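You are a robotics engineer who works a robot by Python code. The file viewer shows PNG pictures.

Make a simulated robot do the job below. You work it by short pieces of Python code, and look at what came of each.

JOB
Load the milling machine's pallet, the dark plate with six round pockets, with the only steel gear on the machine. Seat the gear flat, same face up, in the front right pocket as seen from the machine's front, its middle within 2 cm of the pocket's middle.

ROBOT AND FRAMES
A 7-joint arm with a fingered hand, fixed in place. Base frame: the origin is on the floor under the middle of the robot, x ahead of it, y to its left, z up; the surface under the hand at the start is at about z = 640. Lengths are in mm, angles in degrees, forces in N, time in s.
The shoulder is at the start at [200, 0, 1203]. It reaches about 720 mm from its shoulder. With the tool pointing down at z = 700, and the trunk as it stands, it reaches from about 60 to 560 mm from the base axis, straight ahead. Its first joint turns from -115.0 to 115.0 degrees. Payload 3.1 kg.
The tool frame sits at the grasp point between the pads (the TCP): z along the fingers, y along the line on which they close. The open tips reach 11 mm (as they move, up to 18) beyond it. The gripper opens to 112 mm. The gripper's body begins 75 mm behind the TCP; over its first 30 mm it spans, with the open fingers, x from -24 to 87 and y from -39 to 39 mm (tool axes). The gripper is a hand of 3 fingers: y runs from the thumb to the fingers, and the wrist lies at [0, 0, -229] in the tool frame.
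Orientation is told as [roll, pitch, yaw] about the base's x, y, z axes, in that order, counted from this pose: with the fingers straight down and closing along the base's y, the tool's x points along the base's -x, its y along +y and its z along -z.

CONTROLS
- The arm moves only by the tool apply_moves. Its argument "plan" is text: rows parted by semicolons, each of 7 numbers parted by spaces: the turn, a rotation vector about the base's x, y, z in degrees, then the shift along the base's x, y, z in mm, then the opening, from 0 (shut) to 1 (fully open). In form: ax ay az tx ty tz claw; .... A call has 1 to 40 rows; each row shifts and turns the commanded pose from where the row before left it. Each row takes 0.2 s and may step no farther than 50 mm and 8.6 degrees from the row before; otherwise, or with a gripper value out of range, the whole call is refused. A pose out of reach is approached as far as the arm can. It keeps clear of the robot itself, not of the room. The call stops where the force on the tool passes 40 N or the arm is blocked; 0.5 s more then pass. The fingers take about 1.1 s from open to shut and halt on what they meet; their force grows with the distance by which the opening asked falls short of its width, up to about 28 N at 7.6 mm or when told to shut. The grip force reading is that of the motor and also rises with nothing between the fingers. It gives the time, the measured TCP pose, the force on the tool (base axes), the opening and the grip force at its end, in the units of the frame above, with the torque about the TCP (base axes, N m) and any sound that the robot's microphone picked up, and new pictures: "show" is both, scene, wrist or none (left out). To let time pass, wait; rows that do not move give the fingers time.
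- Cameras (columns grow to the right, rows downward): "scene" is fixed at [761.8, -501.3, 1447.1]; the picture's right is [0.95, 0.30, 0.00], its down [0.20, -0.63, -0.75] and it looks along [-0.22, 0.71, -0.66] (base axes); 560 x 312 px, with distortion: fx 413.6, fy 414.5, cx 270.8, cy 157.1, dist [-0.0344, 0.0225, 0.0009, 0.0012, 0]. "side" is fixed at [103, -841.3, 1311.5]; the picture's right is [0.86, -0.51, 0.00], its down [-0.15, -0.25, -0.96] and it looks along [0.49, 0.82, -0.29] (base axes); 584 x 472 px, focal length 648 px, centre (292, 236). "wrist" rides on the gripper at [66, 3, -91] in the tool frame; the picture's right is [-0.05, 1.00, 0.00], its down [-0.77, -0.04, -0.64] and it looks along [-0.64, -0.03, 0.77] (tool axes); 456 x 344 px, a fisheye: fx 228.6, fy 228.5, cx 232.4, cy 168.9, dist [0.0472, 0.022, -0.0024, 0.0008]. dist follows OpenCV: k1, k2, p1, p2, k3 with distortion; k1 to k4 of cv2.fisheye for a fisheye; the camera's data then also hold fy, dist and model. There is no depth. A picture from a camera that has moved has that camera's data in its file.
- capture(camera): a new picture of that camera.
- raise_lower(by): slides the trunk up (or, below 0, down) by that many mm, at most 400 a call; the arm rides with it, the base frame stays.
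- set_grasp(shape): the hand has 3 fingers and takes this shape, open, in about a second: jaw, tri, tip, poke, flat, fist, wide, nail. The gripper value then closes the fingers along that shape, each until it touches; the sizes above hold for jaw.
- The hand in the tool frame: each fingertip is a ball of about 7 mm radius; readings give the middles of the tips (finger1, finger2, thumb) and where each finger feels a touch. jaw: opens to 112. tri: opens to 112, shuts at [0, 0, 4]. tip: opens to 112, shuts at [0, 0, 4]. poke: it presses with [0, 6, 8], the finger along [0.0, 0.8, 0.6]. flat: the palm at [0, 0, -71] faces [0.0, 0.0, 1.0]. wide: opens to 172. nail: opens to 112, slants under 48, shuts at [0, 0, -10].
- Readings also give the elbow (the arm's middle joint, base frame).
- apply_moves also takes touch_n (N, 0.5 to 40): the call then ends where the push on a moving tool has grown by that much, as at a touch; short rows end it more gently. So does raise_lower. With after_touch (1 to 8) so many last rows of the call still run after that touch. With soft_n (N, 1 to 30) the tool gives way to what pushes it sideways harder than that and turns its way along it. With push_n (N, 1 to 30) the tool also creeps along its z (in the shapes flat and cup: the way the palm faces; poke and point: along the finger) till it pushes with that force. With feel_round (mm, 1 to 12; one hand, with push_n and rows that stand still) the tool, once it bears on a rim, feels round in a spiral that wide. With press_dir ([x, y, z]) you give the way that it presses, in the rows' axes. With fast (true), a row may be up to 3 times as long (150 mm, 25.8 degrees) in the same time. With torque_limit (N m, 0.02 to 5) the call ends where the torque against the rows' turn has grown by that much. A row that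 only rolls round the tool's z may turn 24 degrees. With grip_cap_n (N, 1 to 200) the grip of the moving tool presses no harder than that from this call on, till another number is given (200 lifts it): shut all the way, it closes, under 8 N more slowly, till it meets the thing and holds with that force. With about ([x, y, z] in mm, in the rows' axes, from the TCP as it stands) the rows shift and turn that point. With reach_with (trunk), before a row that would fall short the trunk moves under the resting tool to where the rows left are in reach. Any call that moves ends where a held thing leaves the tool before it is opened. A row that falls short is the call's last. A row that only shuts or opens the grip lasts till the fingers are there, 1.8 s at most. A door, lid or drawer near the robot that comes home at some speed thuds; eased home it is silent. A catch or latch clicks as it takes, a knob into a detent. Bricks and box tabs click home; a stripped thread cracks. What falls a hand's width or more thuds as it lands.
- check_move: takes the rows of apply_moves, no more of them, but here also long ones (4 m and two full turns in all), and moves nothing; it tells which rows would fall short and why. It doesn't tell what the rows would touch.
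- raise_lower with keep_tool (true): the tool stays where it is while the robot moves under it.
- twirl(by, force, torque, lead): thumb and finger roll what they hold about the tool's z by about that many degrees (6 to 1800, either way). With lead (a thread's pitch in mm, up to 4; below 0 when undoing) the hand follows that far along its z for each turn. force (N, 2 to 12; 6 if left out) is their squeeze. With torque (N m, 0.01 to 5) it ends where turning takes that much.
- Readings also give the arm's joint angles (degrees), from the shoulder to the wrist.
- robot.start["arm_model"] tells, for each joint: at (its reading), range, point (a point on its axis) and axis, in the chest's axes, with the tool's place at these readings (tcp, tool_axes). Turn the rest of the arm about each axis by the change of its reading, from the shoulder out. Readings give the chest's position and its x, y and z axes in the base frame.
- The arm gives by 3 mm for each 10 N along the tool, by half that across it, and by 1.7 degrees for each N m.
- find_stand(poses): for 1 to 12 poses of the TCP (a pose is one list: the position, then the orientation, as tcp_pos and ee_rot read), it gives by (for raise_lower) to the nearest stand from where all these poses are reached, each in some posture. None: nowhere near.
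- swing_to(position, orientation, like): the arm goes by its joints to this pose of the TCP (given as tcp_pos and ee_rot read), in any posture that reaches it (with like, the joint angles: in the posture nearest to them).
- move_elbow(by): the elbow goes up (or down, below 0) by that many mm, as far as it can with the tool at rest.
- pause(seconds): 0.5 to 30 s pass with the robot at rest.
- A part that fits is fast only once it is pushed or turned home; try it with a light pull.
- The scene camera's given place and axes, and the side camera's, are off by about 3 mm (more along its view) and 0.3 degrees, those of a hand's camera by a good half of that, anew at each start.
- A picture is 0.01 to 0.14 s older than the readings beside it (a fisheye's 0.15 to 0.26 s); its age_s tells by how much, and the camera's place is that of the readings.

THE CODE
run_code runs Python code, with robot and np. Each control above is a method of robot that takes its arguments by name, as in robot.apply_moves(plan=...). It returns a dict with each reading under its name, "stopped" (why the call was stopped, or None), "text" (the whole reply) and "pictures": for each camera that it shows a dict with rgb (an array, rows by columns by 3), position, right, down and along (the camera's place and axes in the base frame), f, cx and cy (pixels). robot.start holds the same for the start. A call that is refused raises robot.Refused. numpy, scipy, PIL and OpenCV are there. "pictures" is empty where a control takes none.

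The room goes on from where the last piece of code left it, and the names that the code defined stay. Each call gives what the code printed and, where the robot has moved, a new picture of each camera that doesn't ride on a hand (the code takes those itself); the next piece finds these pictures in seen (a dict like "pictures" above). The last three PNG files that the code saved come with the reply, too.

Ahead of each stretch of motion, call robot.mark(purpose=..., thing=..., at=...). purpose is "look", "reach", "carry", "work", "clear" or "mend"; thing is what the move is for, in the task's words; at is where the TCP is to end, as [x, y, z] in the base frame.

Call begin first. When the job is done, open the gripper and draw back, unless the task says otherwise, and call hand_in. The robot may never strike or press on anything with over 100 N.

Request:
begin()

```text
The code runs in /workdir/runs/start0.
t: 0.0
tcp_pos: [471.7, 188.8, 1047.7]
ee_rot: [-0.1, 0.1, 0.0]
wrist_force: [-0.2, -0.8, -0.3]
wrist_torque: [0.02, 0.01, 0.04]
finger_gap: 112.1
grasp_force: 0.2
shape: jaw
fingertips: [[10.6, 61.2, 5.3], [-10.2, 62.4, 4.9], [-0.4, -64.0, 4.1]]
joint angles: [0.1, -35.0, 28.6, 106.1, 0.0, 45.2, -55.1]
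elbow: [316.9, 80.8, 1412.3]
trunk travel left (down, up): [-800.0, 190.0]
chest position: [1.8, 2.1, 1221.8]
chest axes: [[1.0, -0.0002, -0.0016], [0.0002, 1.0, -0.0018], [0.0016, 0.0018, 1.0]]
at 0 s; pictures: scene, side
```

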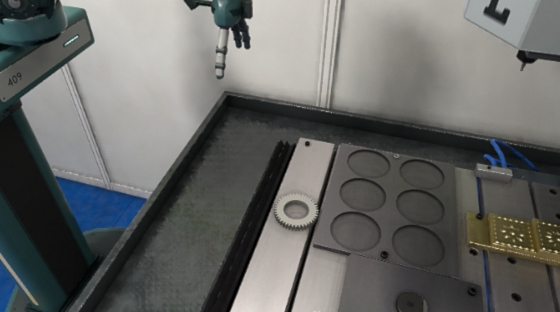

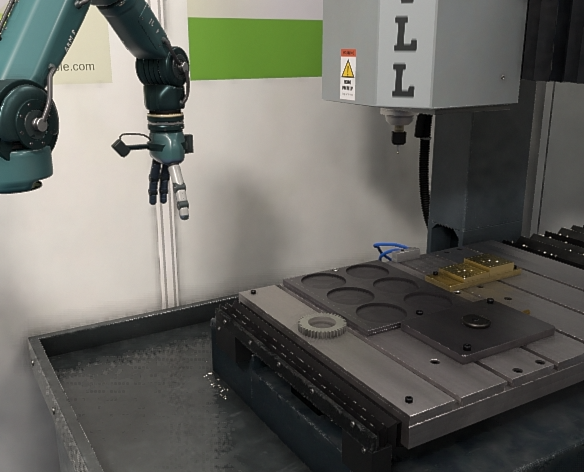

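```python
import cv2, numpy as np
from PIL import Image
print(robot.start.keys())
print(robot.start['arm_model'])
pics={}
for c in ['scene','side','wrist']:
    r=robot.capture(camera=c)
    print(r['text'])
    p=r['pictures'][c]; pics[c]=p
    print({k:v for k,v in p.items() if k!='rgb'})
def save(name,rgb,box=None,s=3):
    im=Image.fromarray(rgb)
    if box: im=im.crop(box)
    im=im.resize((im.width*s,im.height*s),Image.BICUBIC); im.save(name)
save('a.png',pics['scene']['rgb'],(240,110,560,312),4)
save('b.png',pics['side']['rgb'],(200,220,584,472),4)
save('c.png',pics['wrist']['rgb'],None,3)
```

```text
dict_keys(['stopped', 'text', 't', 'tcp_pos', 'ee_rot', 'wrist_force', 'wrist_torque', 'finger_gap', 'grasp_force', 'shape', 'fingertips', 'joint angles', 'elbow', 'trunk travel left (down, up)', 'chest position', 'chest axes', 'pictures', 'arm_model'])
{'at': [0.09, -35.03, 28.62, 106.12, 0.02, 45.2, -55.07], 'range': [[-112.0, 112.0], [-135.0, 135.0], [-18.0, 155.0], [2.0, 147.0], [-164.0, 164.0], [-115.0, 115.0], [-172.0, 172.0]], 'point': [[58.2, -2.0, -99.8], [198.0, -2.4, -19.6], [198.0, -2.4, 0.4], [314.2, 78.6, 191.5], [375.9, 121.7, 164.2], [466.0, 184.7, 55.7], [466.2, 184.9, -14.3]], 'axis': [[0.0016, 0.0018, -1.0], [0.0016, 0.0018, -1.0], [-0.5726, 0.8198, 0.0005], [-0.5726, 0.8198, 0.0005], [0.5834, 0.408, -0.7023], [-0.5724, 0.82, 0.0008], [0.0023, 0.0026, -1.0]], 'slides': [False, False, False, False, False, False, False], 'tcp': [466.5, 185.3, -173.0], 'tool_axes': [[-1.0, 0.0002, -0.0023], [0.0002, 1.0, 0.0026], [0.0023, 0.0026, -1.0]]}
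taken
{'position': array([ 761.8, -501.3, 1447.1]), 'right': array([0.9544, 0.2984, 0.    ]), 'down': array([ 0.198 , -0.6332, -0.7483]), 'along': array([-0.2233,  0.7142, -0.6634]), 'f': 413.6, 'cx': 270.8, 'cy': 157.1, 'fy': 414.5, 'dist': array([-0.0344,  0.0225,  0.0009,  0.0012,  0.    ]), 'model': 'radial', 'age_s': 0.054}
taken
{'position': array([ 103. , -841.3, 1311.5]), 'right': array([ 0.8601, -0.5101,  0.    ]), 'down': array([-0.1464, -0.2469, -0.9579]), 'along': array([ 0.4886,  0.8239, -0.287 ]), 'f': 648.4, 'cx': 292.0, 'cy': 236.0, 'age_s': 0.059}
taken
{'position': array([ 403.6,  193.4, 1139.1]), 'right': array([0.0466, 0.9989, 0.    ]), 'down': array([ 0.7714, -0.036 ,  0.6353]), 'along': array([ 0.6346, -0.0295, -0.7722]), 'f': 228.6, 'cx': 232.4, 'cy': 168.9, 'fy': 228.5, 'dist': array([ 0.0472,  0.022 , -0.0024,  0.0008]), 'model': 'fisheye', 'age_s': 0.182}
at 0 s; pictures: a.png, b.png, c.png
```

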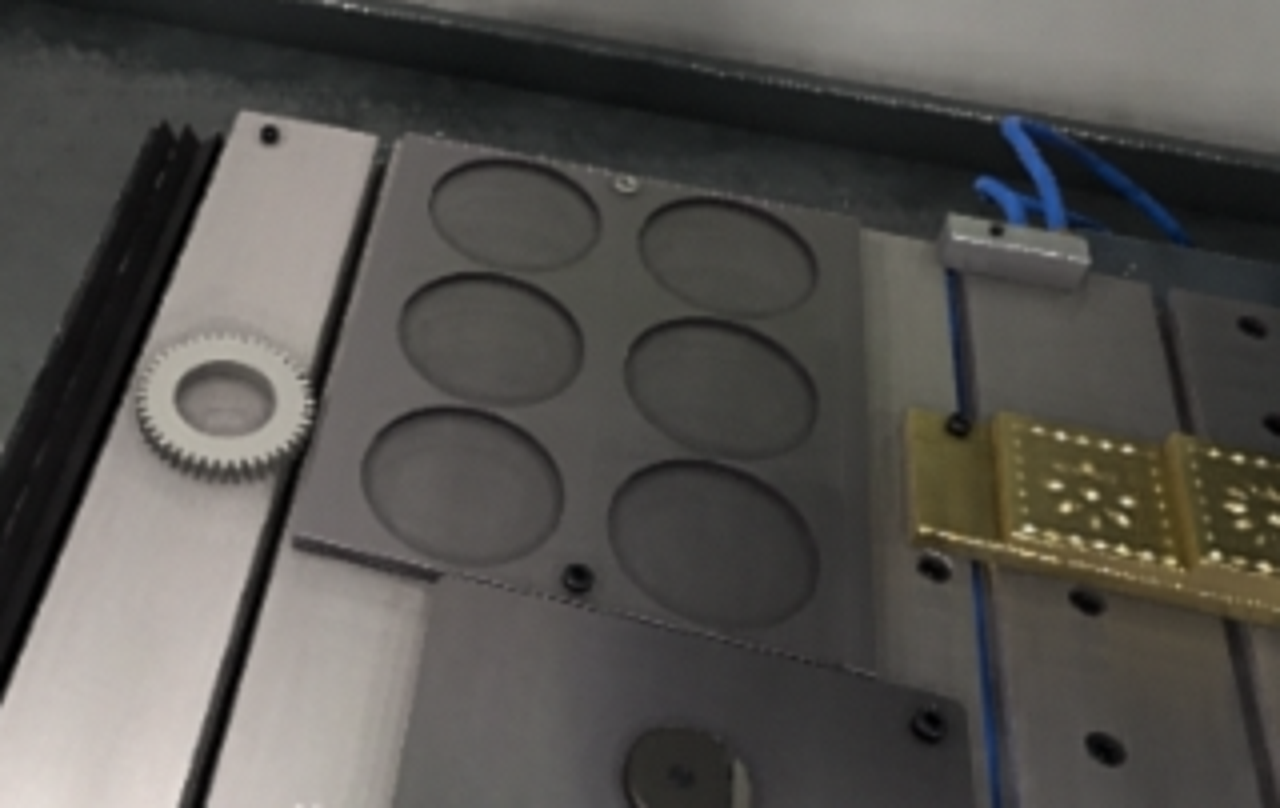

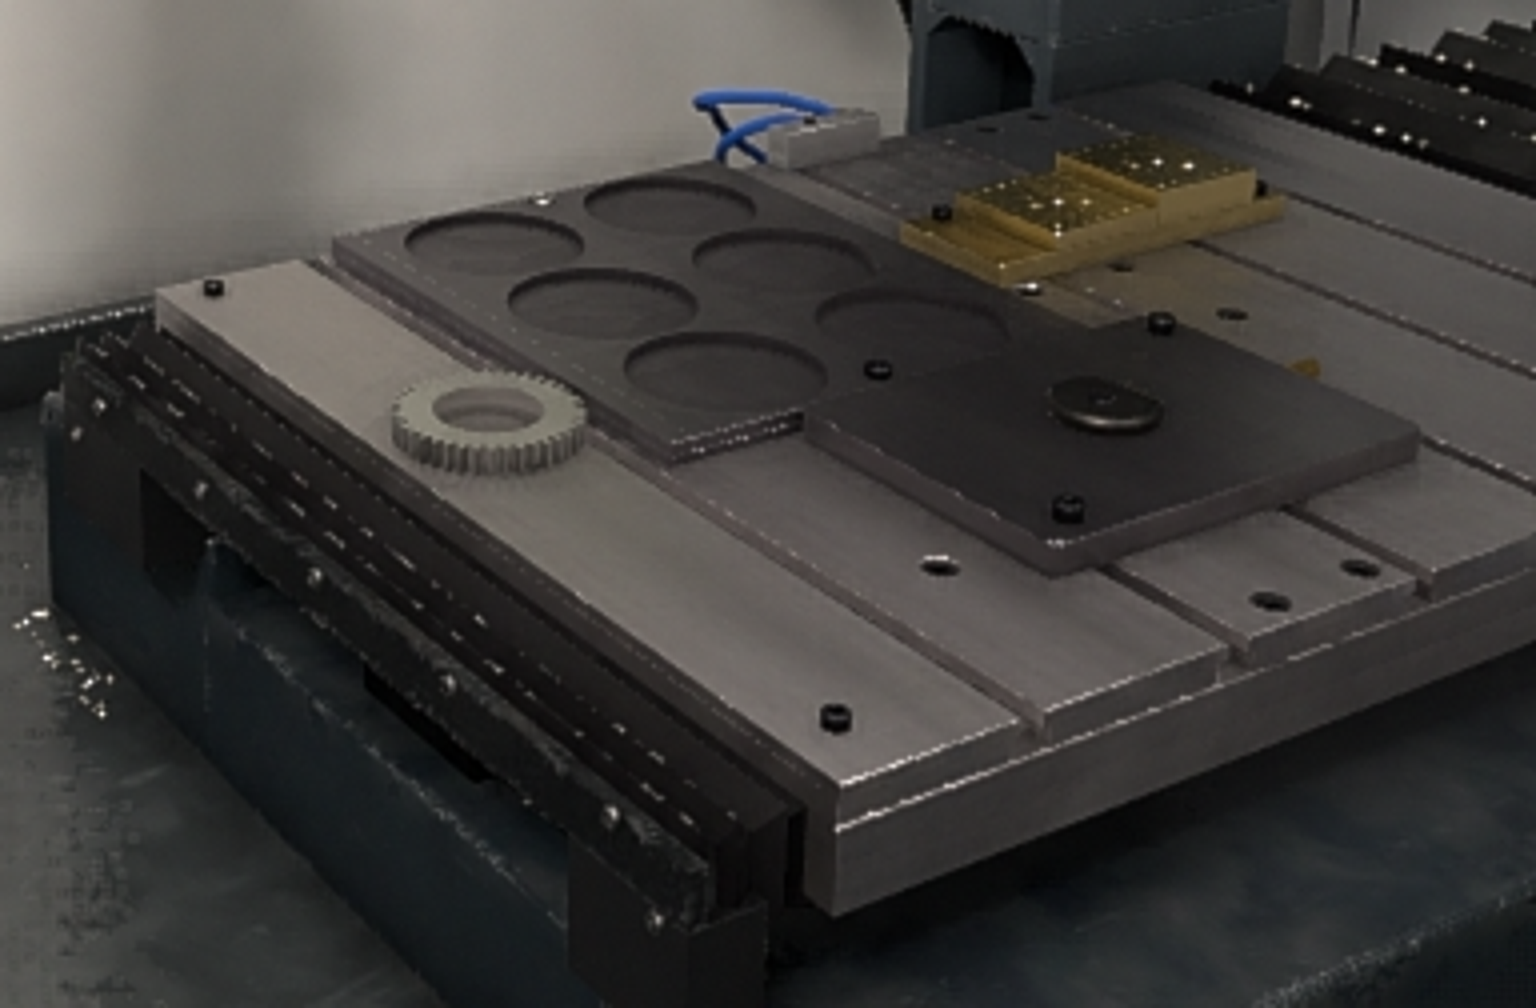

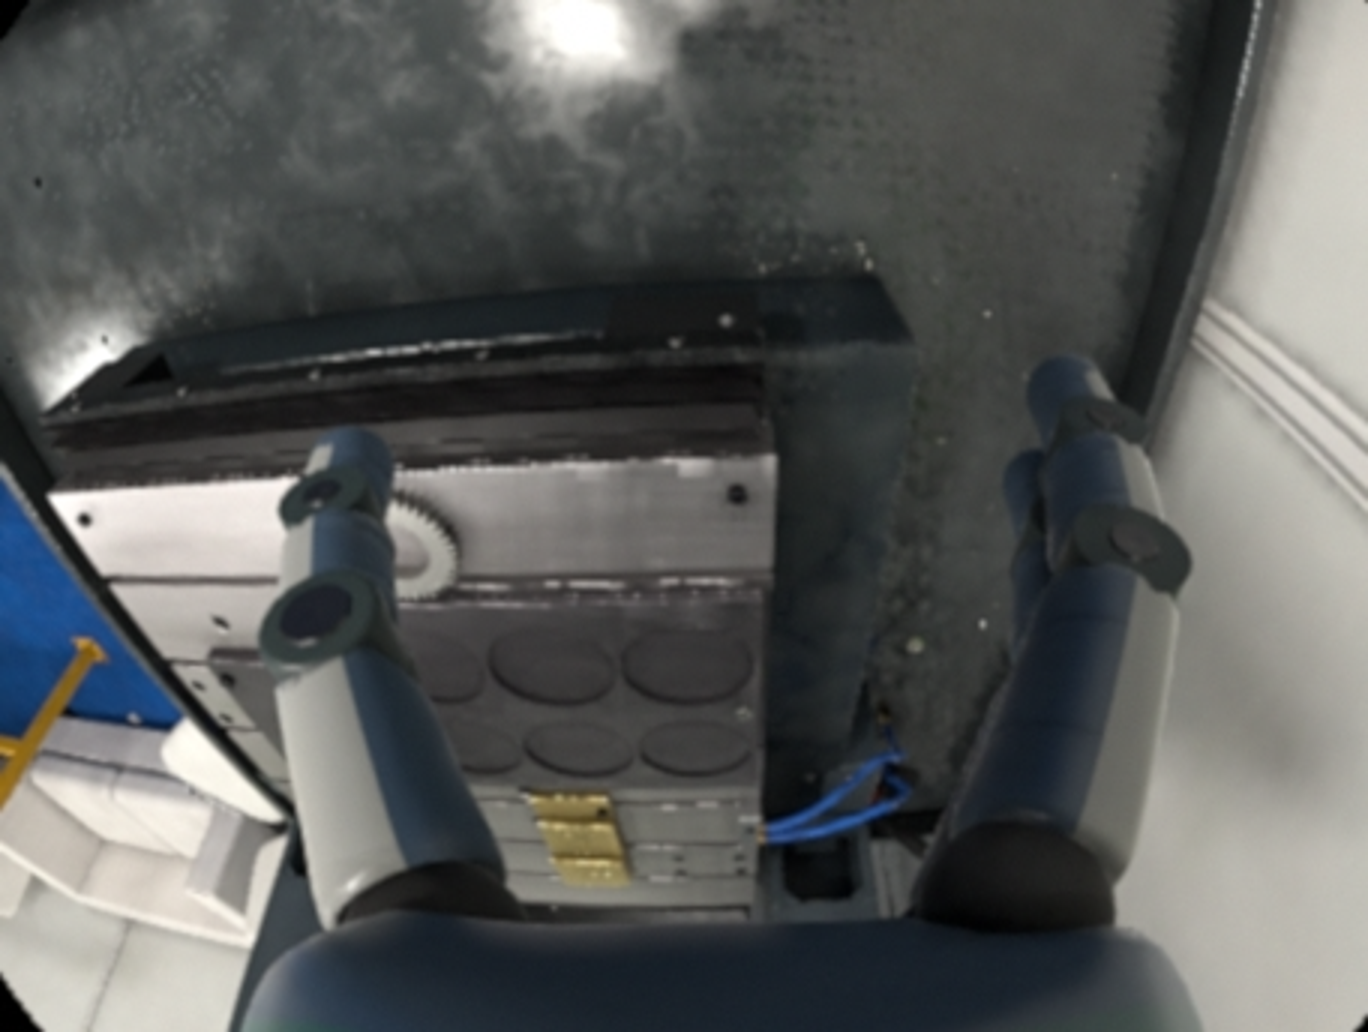

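```python
def K(p): return np.array([[p['f'],0,p['cx']],[0,p.get('fy',p['f']),p['cy']],[0,0,1.]])
def Rm(p): return np.array([p['right'],p['down'],p['along']])
def ray(p,uv):
    uv=np.array(uv,float).reshape(-1,1,2)
    if p.get('model')=='fisheye': n=cv2.fisheye.undistortPoints(uv,K(p),np.array(p['dist']))
    elif 'dist' in p: n=cv2.undistortPoints(uv,K(p),np.array(p['dist']))
    else: n=cv2.undistortPoints(uv,K(p),None)
    n=n.reshape(-1,2); d=np.c_[n,np.ones(len(n))]@Rm(p)
    return d/np.linalg.norm(d,axis=1,keepdims=True)
def proj(p,X):
    X=np.array(X,float).reshape(-1,3); c=(X-p['position'])@Rm(p).T
    if p.get('model')=='fisheye': u,_=cv2.fisheye.projectPoints(c.reshape(-1,1,3),np.zeros(3),np.zeros(3),K(p),np.array(p['dist']))
    else: u,_=cv2.projectPoints(c,np.zeros(3),np.zeros(3),K(p),np.array(p['dist']) if 'dist' in p else None)
    return u.reshape(-1,2)
def onz(p,uv,z):
    d=ray(p,uv); t=(z-p['position'][2])/d[:,2]; return p['position']+d*t[:,None]
def tri(*obs):
    A=np.zeros((3,3));b=np.zeros(3)
    for p,uv in obs:
        d=ray(p,uv)[0]; M=np.eye(3)-np.outer(d,d); A+=M; b+=M@p['position']
    X=np.linalg.solve(A,b)
    return X.round(1),[ (proj(p,X)[0]-np.array(uv)).round(1) for p,uv in obs]
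def avg(c,n=8):
    L=[robot.capture(camera=c)['pictures'][c] for _ in range(n)]
    p=dict(L[0]); p['rgb']=np.mean([l['rgb'] for l in L],0).round().astype(np.uint8); return p
for c in pics: pics[c]=avg(c)
S,D,W=pics['scene'],pics['side'],pics['wrist']
sa=lambda u,v:(240+(u+.5)/4-.5,110+(v+.5)/4-.5)
sb=lambda u,v:(200+(u+.5)/4-.5,220+(v+.5)/4-.5)
sc=lambda u,v:((u+.5)/3-.5,(v+.5)/3-.5)
for n,a,b,c in [('bolt FL',(269,133),(213,287),(737,494)),('pallet bolt R',(577,577),(877,368),None),('pallet bolt L',(625,184),(541,200),(743,713)),('plate bolt',(928,722),(1160,320),None),
  ('gear bore top',(226,398),(488,408),None),('pocket FR',(463,486),(726,371),None),('pocket FM',(491,339),(602,302),(552,667)),('pocket FL',(515,214),(494,243),(687,665)),('pallet corner',(294,536),(671,443),None),('table corner',(240,111),(156,290),(776,453)),('brass bolt',(957,424),(941,211),(603,813))]:
    o=[(S,sa(*a)),(D,sb(*b))]
    print(n,tri(*o))
    if c: print('    ',tri(*o,(W,sc(*c))))
save('a.png',S['rgb'],(265,180,395,265),10)
save('b.png',D['rgb'],(285,290,420,350),10)
save('c.png',D['rgb'],(280,0,584,260),4)
```

```text
bolt FL (array([628.5, 197.8, 856.4]), [array([0.5, 2.1]), array([-1.6, -1.9])])
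     (array([629.2, 202.2, 854. ]), [array([1.2, 1.7]), array([-2.3, -1.6]), array([-0.8, -0.1])])
pallet bolt R (array([822.2, -55.2, 864.2]), [array([0.7, 2.2]), array([-1.8, -1.4])])
pallet bolt L (array([821.2, 203.1, 864.1]), [array([0.6, 2.4]), array([-1.8, -1.9])])
     (array([822.1, 205.4, 863. ]), [array([1. , 2.2]), array([-2.1, -1.8]), array([-0.3, -0.1])])
plate bolt (array([959.3, -87.2, 869.1]), [array([1.1, 2.7]), array([-2.1, -1.3])])
gear bore top (array([655.8,  -1.8, 863. ]), [array([0.5, 1.9]), array([-1.5, -1.5])])
pocket FR (array([768.9, -18.4, 860.8]), [array([0.5, 1.9]), array([-1.5, -1.3])])
pocket FM (array([768.2,  73.4, 861.8]), [array([0.5, 1.9]), array([-1.4, -1.4])])
     (array([769.2,  76.5, 859.5]), [array([1. , 1.7]), array([-2. , -0.9]), array([-0.3,  0.3])])
pocket FL (array([768. , 165.2, 862.2]), [array([0.5, 2.1]), array([-1.5, -1.7])])
     (array([768.7, 168.4, 860. ]), [array([0.9, 1.9]), array([-2.1, -1.2]), array([-0.3,  0.4])])
pallet corner (array([703.1, -66.7, 861. ]), [array([0.4, 1.7]), array([-1.4, -1.2])])
table corner (array([607.3, 216.4, 852.8]), [array([0.5, 2. ]), array([-1.5, -1.9])])
     (array([607.8, 222.6, 849.3]), [array([1.3, 1.6]), array([-2.6, -1.3]), array([-1. ,  0.4])])
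brass bolt (array([979.9,  77.4, 866.9]), [array([0.9, 2.5]), array([-1.9, -1.5])])
     (array([981.3,  79.8, 865.4]), [array([1.4, 2.3]), array([-2.2, -1.2]), array([-0.2, -0. ])])
at 0 s; pictures: a.png, b.png, c.png
```

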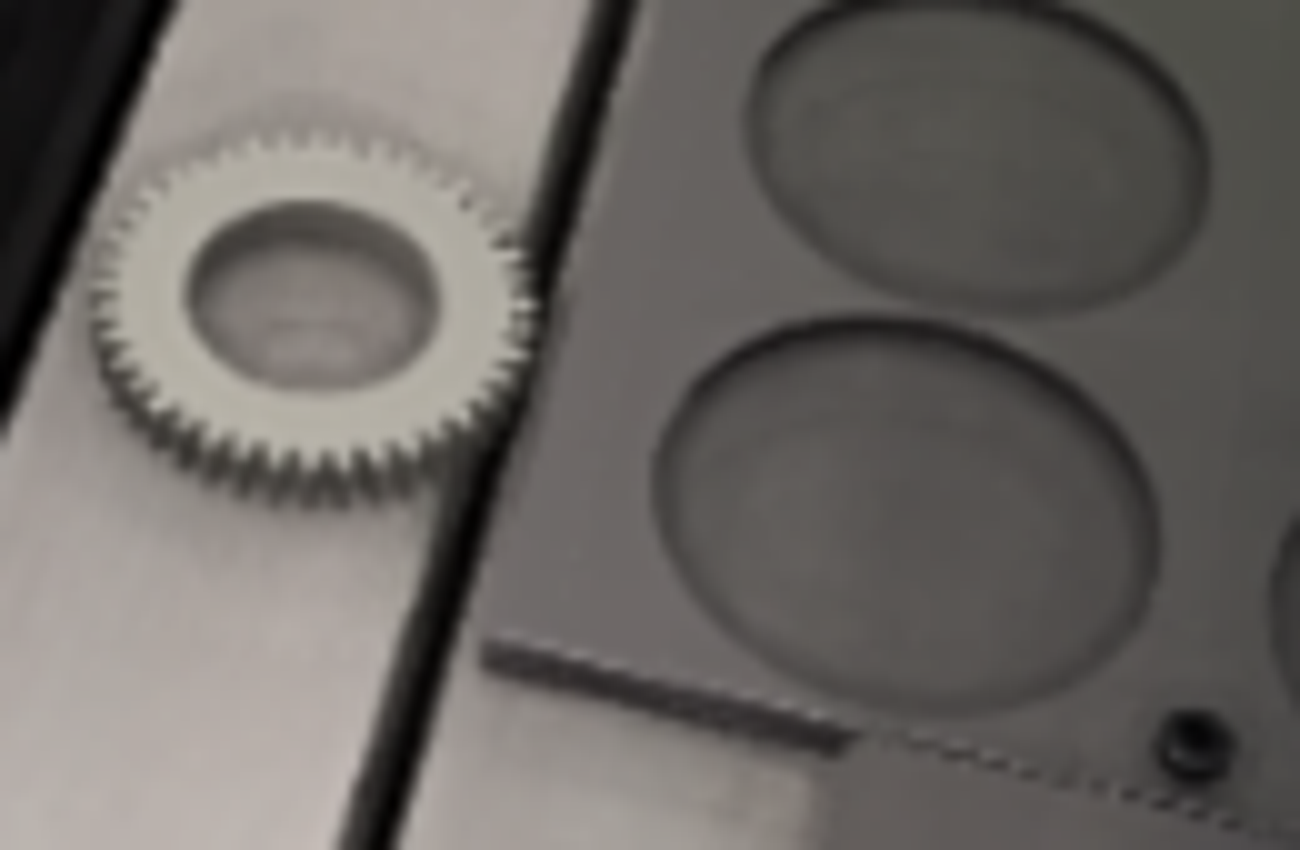

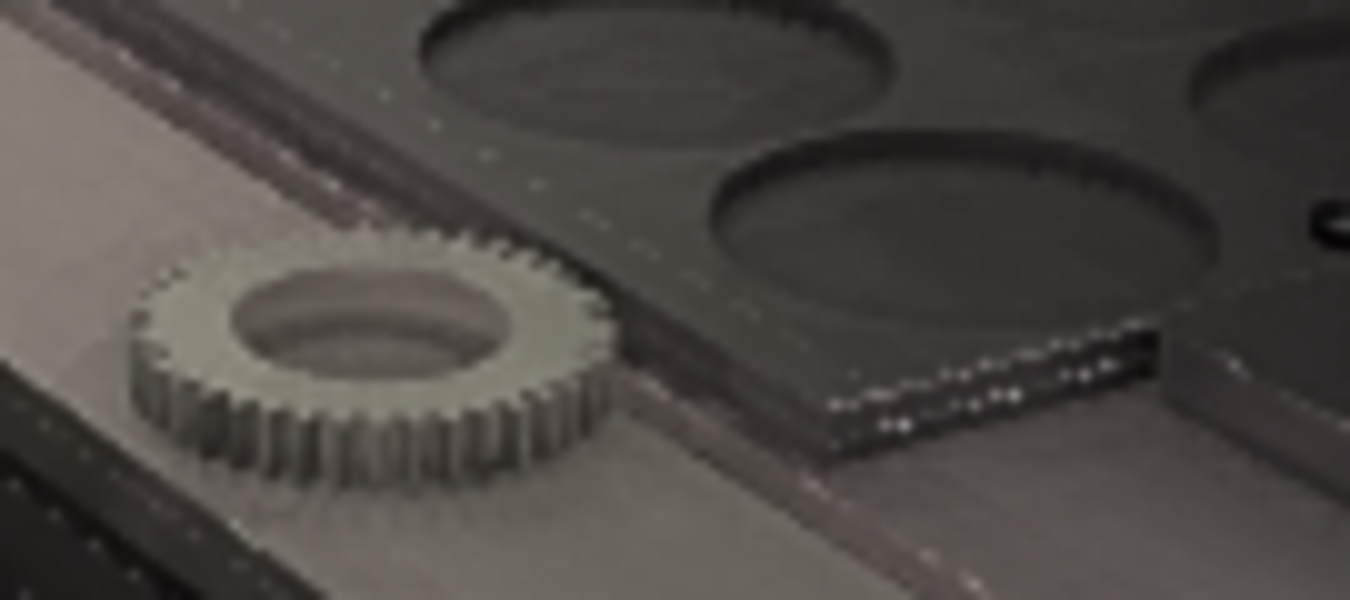

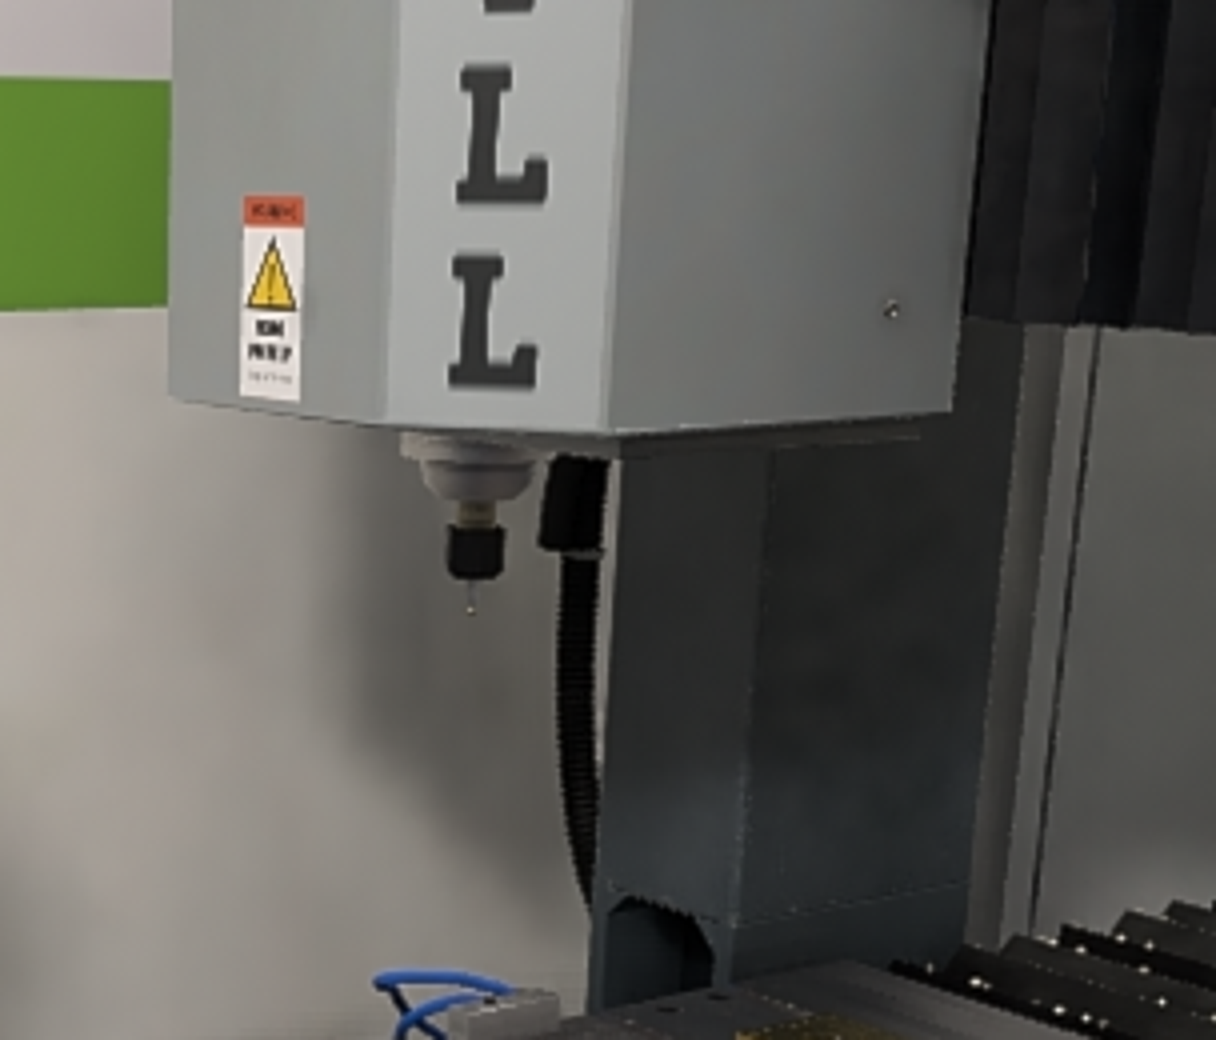

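```python
from scipy.optimize import least_squares
def circ(P):
    f=least_squares(lambda q:np.hypot(P[:,0]-q[0],P[:,1]-q[1])-q[2],[*P[:,:2].mean(0),30]); return f.x.round(1),np.abs(f.fun).max().round(1)
ca=lambda L:[(265+(u+.5)/10-.5,180+(v+.5)/10-.5) for u,v in L]
cb=lambda L:[(285+(u+.5)/10-.5,290+(v+.5)/10-.5) for u,v in L]
print('bore S',circ(onz(S,ca([(184,295),(310,198),(441,297),(315,393),(220,228),(405,228),(405,366),(220,362)]),862)))
print('bore D',circ(onz(D,cb([(231,322),(372,266),(513,325),(372,381),(275,282),(470,284),(470,365),(275,364)]),862)))
print('outer S',circ(onz(S,ca([(88,295),(310,125),(542,305),(315,478),(140,180),(485,188),(470,430),(155,420)]),862)))
print('outer D',circ(onz(D,cb([(128,325),(372,224),(620,330),(372,425),(200,252),(550,258),(550,398),(200,396)]),862)))
print('pocket S',circ(onz(S,ca([(651,480),(875,314),(1162,550),(940,718),(720,358),(1080,392),(1105,668),(735,640)]),860)))
print('pocket D',circ(onz(D,cb([(709,215),(945,127),(1221,245),(980,330),(800,146),(1120,158),(1130,315),(800,297)]),860)))
print('tool tip',tri((S,(521.5,69)),(D,(397.5,152))))
print('head',tri((S,(464,17)),(D,(376,105.5))),tri((S,(518,47)),(D,(432,107))))
# gear height from side
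top=onz(D,cb([(372,425)]),862)[0]
for h in (10,12,14,16): print(h,(proj(D,top-[0,0,h])[0]-[285,290]+.5)*10)
top=onz(D,cb([(945,127)]),860)[0]
for h in (4,6,8): print(h,(proj(D,top-[0,0,h])[0]-[285,290]+.5)*10)
top=onz(D,cb([(828,405)]),860)[0]
for h in (10,12,14): print(h,(proj(D,top-[0,0,h])[0]-[285,290]+.5)*10)
save('a.png',S['rgb'],(420,0,560,110),8)
save('b.png',D['rgb'],(60,0,260,240),5)
print(robot.find_stand(poses=[[656,0,858,0,0,0],[769,-17,862,0,0,0],[769,-17,920,0,0,0]]))
print(robot.check_move(plan="0 0 0 184 -189 -100 1; 0 0 0 0 0 -90 1; 0 0 0 0 0 40 1; 0 0 0 113 -17 0 1; 0 0 0 0 0 -36 1")['text'])
```

```text
bore S (array([653. ,   3.6,  24.1]), np.float64(0.5))
bore D (array([655.6,  -7.1,  23.3]), np.float64(0.4))
outer S (array([653.1,   3.8,  42.9]), np.float64(0.9))
outer D (array([656. ,  -6.9,  41. ]), np.float64(0.6))
pocket S (array([766.6, -11.9,  45.1]), np.float64(0.5))
pocket D (array([769.3, -21.9,  44.1]), np.float64(0.6))
tool tip (array([ 985.3,  216.6, 1092.8]), [array([0.5, 2.8]), array([-1.4, -1.9])])
head (array([ 857. ,  129.6, 1202.2]), [array([0.4, 3.1]), array([-1.2, -2.1])]) (array([ 918.7,   47.8, 1203.5]), [array([0.6, 4. ]), array([-1.6, -2.4])])
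10 [371.56071595 481.82586126]
12 [371.39880877 493.08572623]
14 [371.23707829 504.33330328]
16 [371.07552421 515.5686125 ]
4 [944.55530755 147.84979375]
6 [944.13042017 158.09058857]
8 [943.7059478  168.32138045]
10 [826.37118166 461.25591136]
12 [825.96558575 472.40020859]
14 [825.56042749 483.53248075]
{'stopped': None, 'text': 'by: None', 'by': None, 'pictures': {}}
would fall short: row 2, 4, 5 (row 2: the arm can't take that pose from this posture; short by 12.0 mm and 0.0 degrees; no clear posture reaches the last pose from here; with reach_with the robot looks for a place from which the rows are in reach)
fingertips at the last pose, as now bent (base frame): [[756.0, 44.0, 857.0], [776.0, 44.0, 857.0], [766.0, -81.0, 858.0]]
at 0 s; pictures: scene, side, a.png, b.png
```

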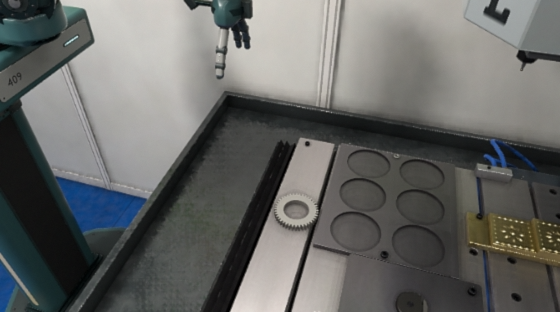

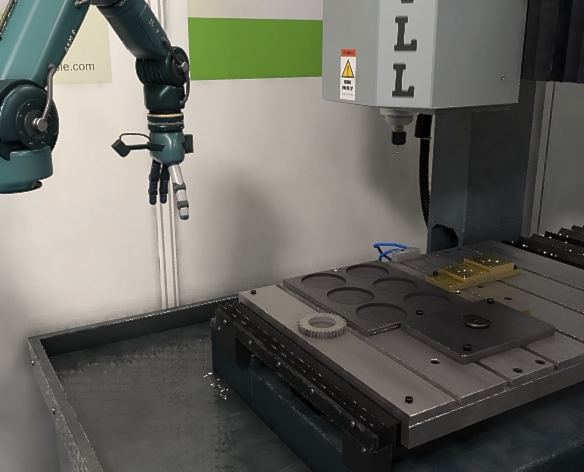

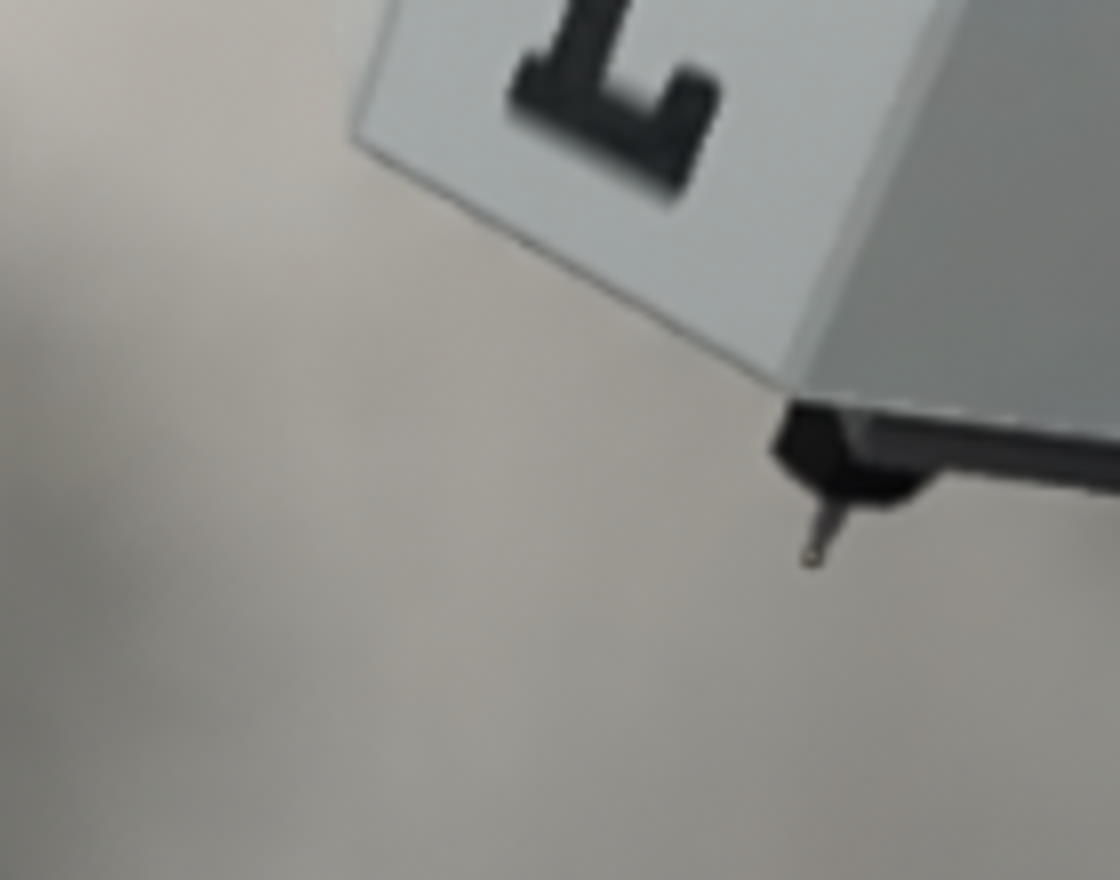

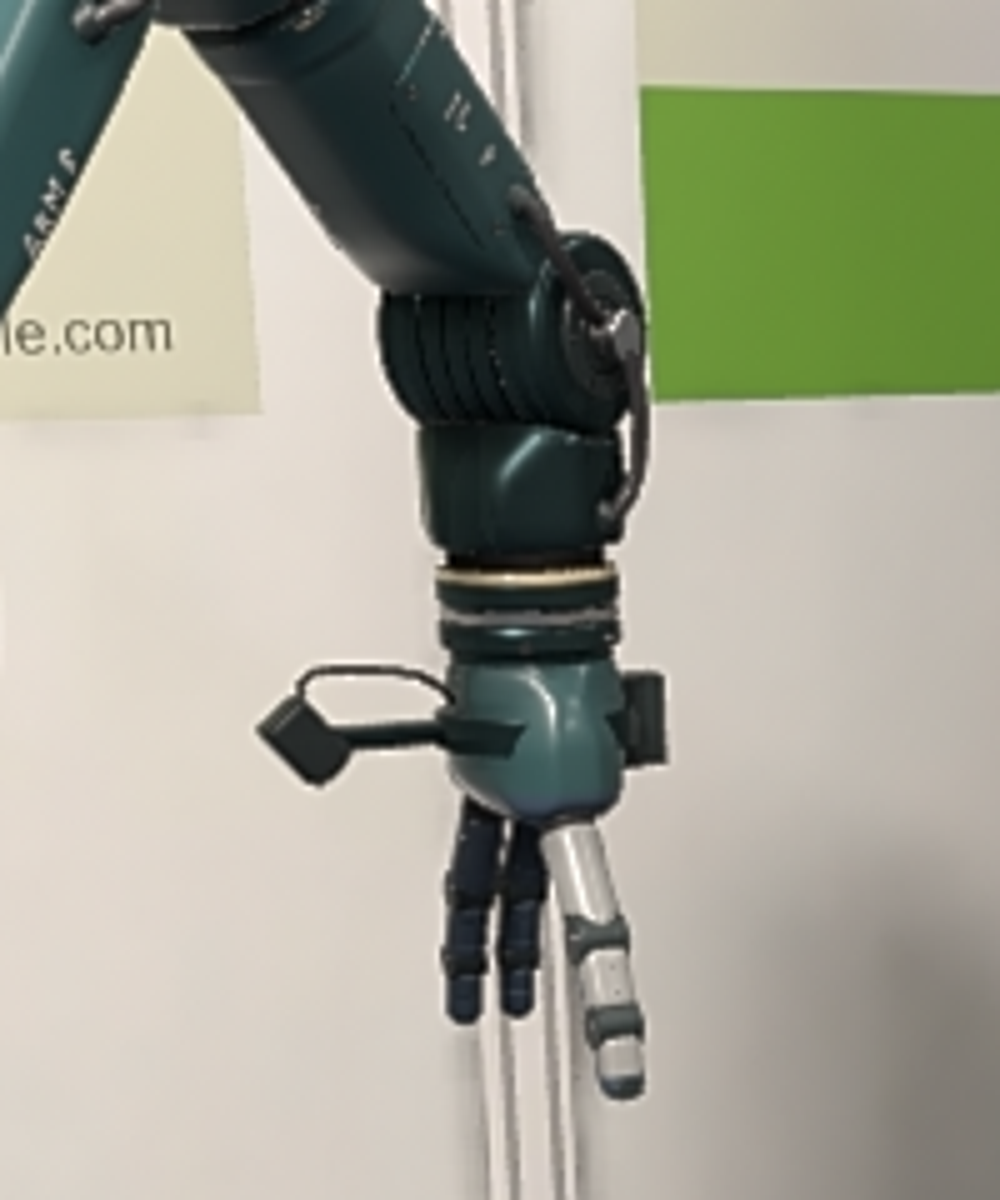

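```python
for th in (22,26,28,30,32,35):
    print(th,robot.find_stand(poses=[[657,0,864,3,-th,0],[770,-16,866,3,-th,0],[770,-16,895,3,-th,0]])['text'])
# surroundings: bellows top, tray rim
print('bellows corner',tri((S,sa(163,123)),(D,sb(88,335))))
print('tray corner',tri((S,(225,92)),(D,(28,337))))
# fingertips as calibration check
from scipy.spatial.transform import Rotation as Rot
R0=np.diag([-1.,1,-1])
def Rt(e): return Rot.from_euler('xyz',e,degrees=True).as_matrix()@R0
def tips(r): return np.array(r['tcp_pos'])+np.array(r['fingertips'])@Rt(r['ee_rot']).T
T=tips(robot.start); print(T)
print(proj(S,T),proj(D,T),proj(W,T))
def overlay(name,p,pts,box,s,curves=()):
    im=np.array(Image.fromarray(p['rgb']).crop(box).resize(((box[2]-box[0])*s,(box[3]-box[1])*s),Image.BICUBIC))
    f=lambda X:((proj(p,X)-box[:2]+.5)*s-.5)
    if len(pts):
      for u in f(pts): cv2.drawMarker(im,tuple(int(round(v)) for v in u),(255,0,0),cv2.MARKER_CROSS,14,1)
    for c in curves:
      for u in f(c): cv2.circle(im,tuple(int(round(v)) for v in u),1,(255,255,0),-1)
    Image.fromarray(im).save(name)
overlay('a.png',S,T,(190,10,270,90),10)
overlay('b.png',D,T,(130,160,210,240),10)
overlay('c.png',W,T,(0,60,456,300),3)
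```

```text
22 by: None
26 by: None
28 by: None
30 by: -100.0
32 by: -100.0
35 by: -100.0
bellows corner (array([565.4, 204.3, 842.8]), [array([0.5, 2.1]), array([-1.6, -2.1])])
tray corner (array([266.4, 573. , 693.2]), [array([0.2, 0.8]), array([-0.8, -1.1])])
[[ 461.09057949  249.99065655 1042.31170269]
 [ 481.89124229  251.19135285 1042.67330425]
 [ 472.09303851  124.79294163 1043.7110152 ]]
[[241.14766896  47.05937743]
 [250.60167524  47.99667598]
 [223.35490207  76.50425286]] [[151.95381619 199.95208144]
 [162.92308548 198.2374593 ]
 [184.0437181  213.8059502 ]] [[346.33953257 132.00855739]
 [339.79798708 163.7463667 ]
 [116.2673651  159.4925516 ]]
at 0 s; pictures: scene, side, a.png, b.png, c.png
```

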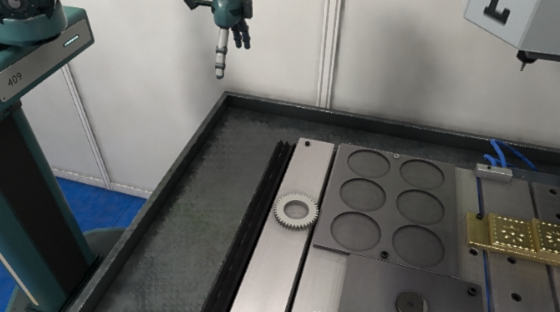

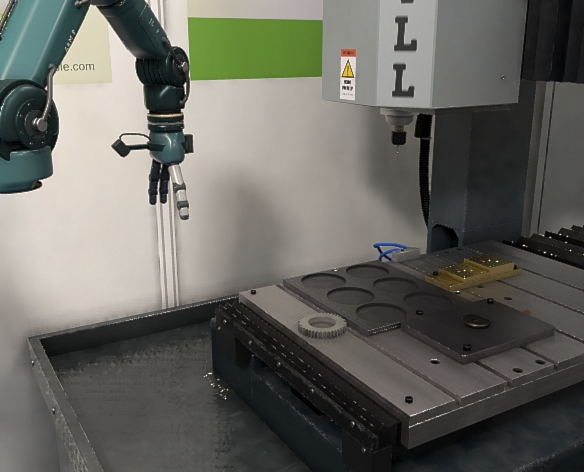

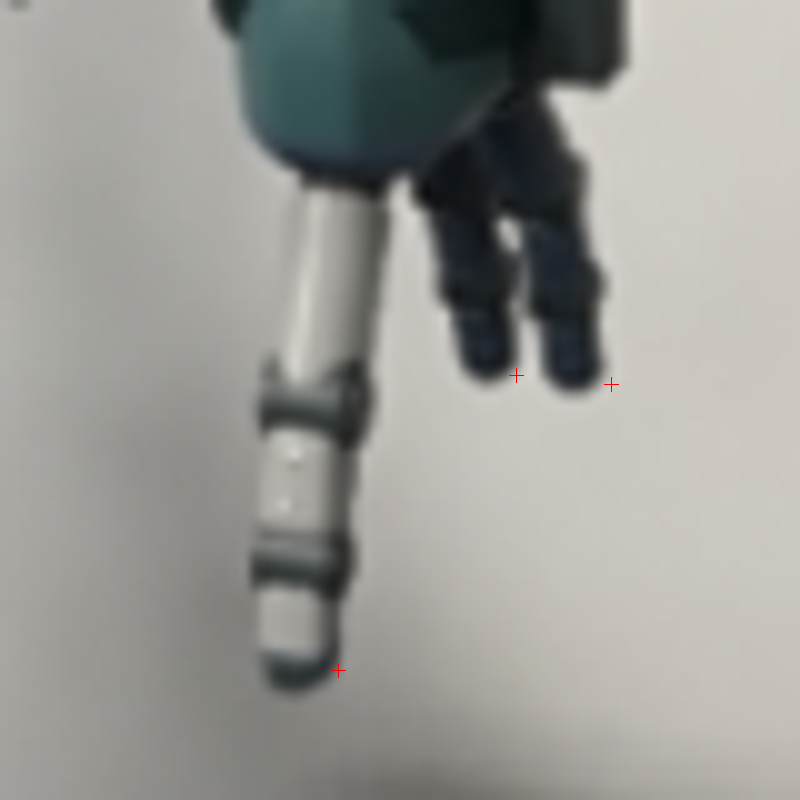

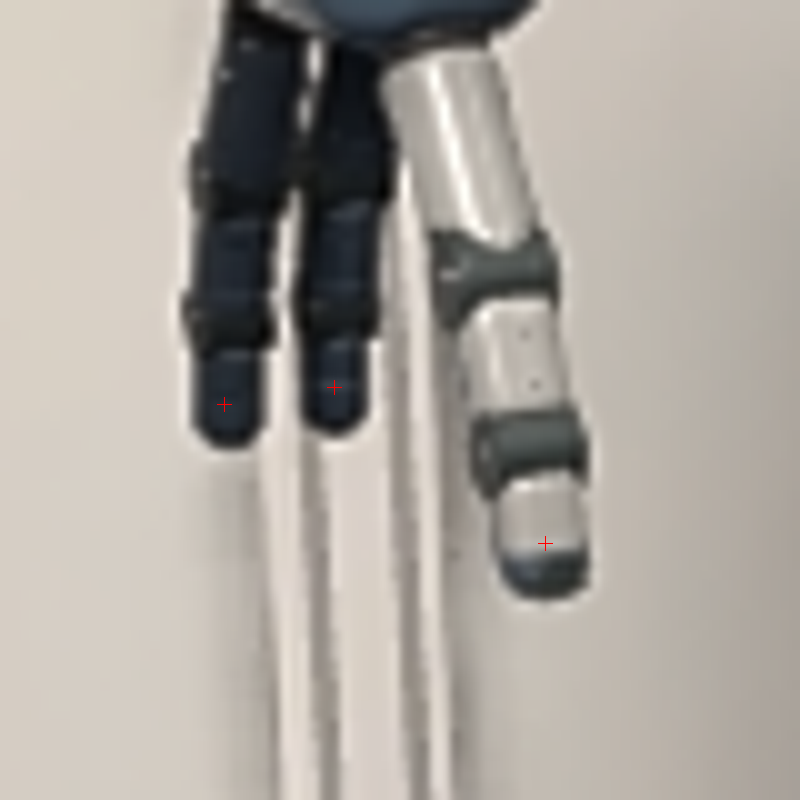

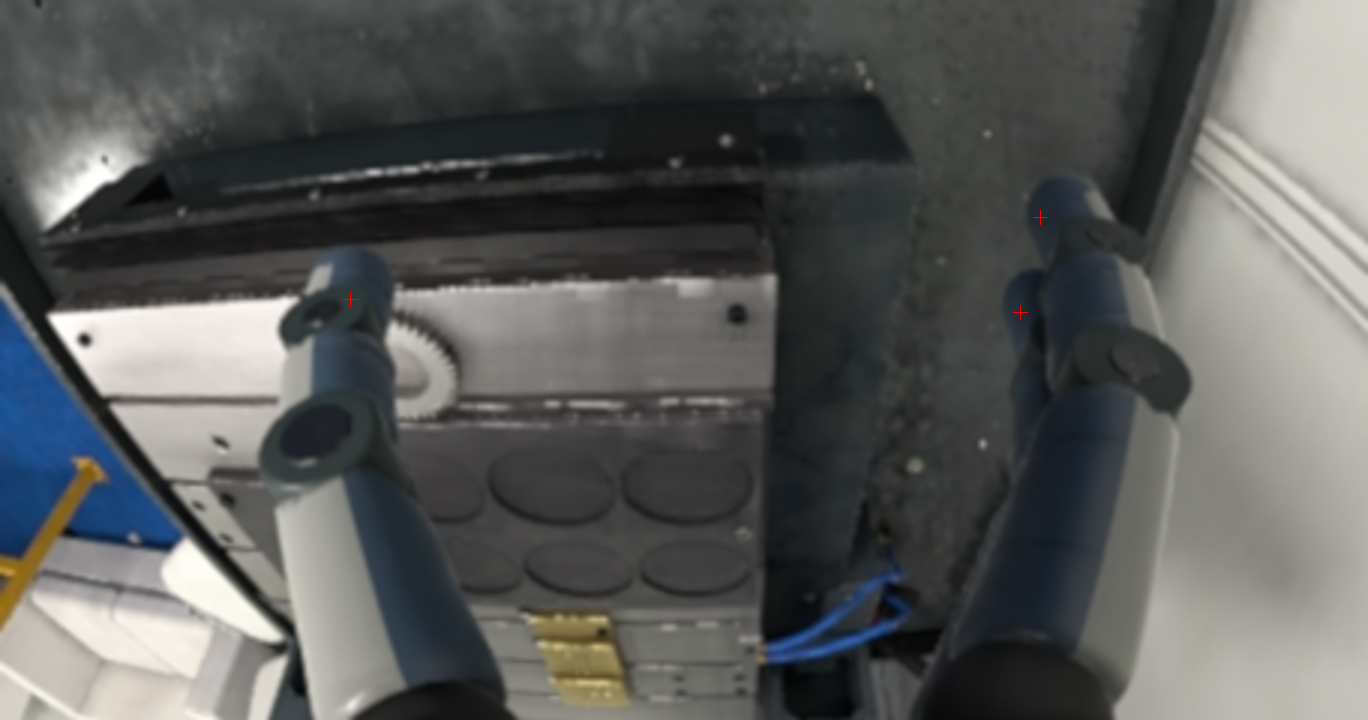

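```python
from scipy.spatial.transform import Slerp
def orient(th,psi): return Rot.from_euler('y',-th,degrees=True).as_matrix()@R0@Rot.from_euler('z',psi,degrees=True).as_matrix()
def eul(R): return Rot.from_matrix(R@R0.T).as_euler('xyz',degrees=True)
def rows(p0,Ra,p1,Rb,n,g0,g1,ctrl=None,ease=True):
    s=np.linspace(0,1,n+1); s=(1-np.cos(np.pi*s))/2*0.7+0.3*s if ease else s
    p0=np.array(p0,float);p1=np.array(p1,float)
    C=[p0]+[np.array(c,float) for c in (ctrl or [])]+[p1]
    from math import comb
    m=len(C)-1; P=[sum(comb(m,k)*t**k*(1-t)**(m-k)*C[k] for k in range(m+1)) for t in s]
    rv=Rot.from_matrix(Rb@Ra.T).as_rotvec(degrees=True)
    return [[*(rv*(s[i+1]-s[i])),*(P[i+1]-P[i]),g0+(g1-g0)*s[i+1]] for i in range(n)]
def txt(R): return '; '.join(' '.join('%.3f'%v for v in r) for r in R)
RG=orient(31,7); print(eul(RG))
st=robot.start
plan=rows(st['tcp_pos'],Rt(st['ee_rot']),[650,0,1050],RG,9,1,0.9)
c=robot.check_move(plan=txt(plan)); print(c['text'])
if 'would fall short' not in c['text']:
    robot.mark(purpose='reach',thing='steel gear',at=[650,0,920])
    r=robot.apply_moves(plan=txt(plan)); print(r['text'])
    if r['stopped'] is None:
        W1=avg('wrist',4); S1=avg('scene',4); D1=avg('side',4); r1=r
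        r=robot.raise_lower(by=-130); print(r['text']); r2=r
        W2=avg('wrist'); S2=avg('scene'); D2=avg('side')
        save('a.png',W1['rgb'],None,3); save('b.png',W2['rgb'],None,3)
```

```text
[  4.18809376 -30.74373152  -8.15185512]
every row is in reach
fingertips at the last pose, as now bent (base frame): [[648.0, 62.0, 1045.0], [665.0, 59.0, 1055.0], [643.0, -64.0, 1043.0]]
t: 3.0
tcp_pos: [646.9, -1.3, 1050.2]
ee_rot: [4.2, -31.0, -8.3]
wrist_force: [-0.5, 0.7, 0.9]
wrist_torque: [-0.01, 0.0, -0.02]
finger_gap: 99.8
grasp_force: 0.2
shape: jaw
fingertips: [[9.1, 56.8, 5.0], [-10.0, 56.8, 5.2], [-0.3, -58.6, 3.0]]
joint angles: [17.2, -24.0, 34.6, 104.9, -20.9, 10.0, -56.5]
elbow: [350.5, -24.0, 1399.0]
joints allow a turn about the tool's z of: [290.0, -120.0]
trunk travel left (down, up): [-800.0, 190.0]
chest position: [3.2, -0.1, 1223.4]
chest axes: [[1.0, 0.0, -0.0018], [0.0, 1.0, -0.0009], [0.0018, 0.0009, 1.0]]
t: 5.2
tcp_pos: [646.5, -1.6, 920.7]
ee_rot: [4.2, -31.0, -8.3]
wrist_force: [0.9, -0.4, -0.1]
wrist_torque: [0.01, 0.03, -0.02]
finger_gap: 99.8
grasp_force: 0.0
shape: jaw
fingertips: [[9.1, 56.8, 5.0], [-10.0, 56.8, 5.2], [-0.3, -58.6, 3.0]]
joint angles: [18.5, -25.8, 34.8, 104.3, -21.7, 10.4, -55.3]
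elbow: [354.3, -23.3, 1267.5]
trunk travel left (down, up): [-670.0, 320.0]
chest position: [1.7, 2.1, 1093.9]
chest axes: [[1.0, 0.0, -0.0018], [0.0, 1.0, -0.0007], [0.0018, 0.0007, 1.0]]
at 5 s; pictures: scene, side, a.png, b.png
```

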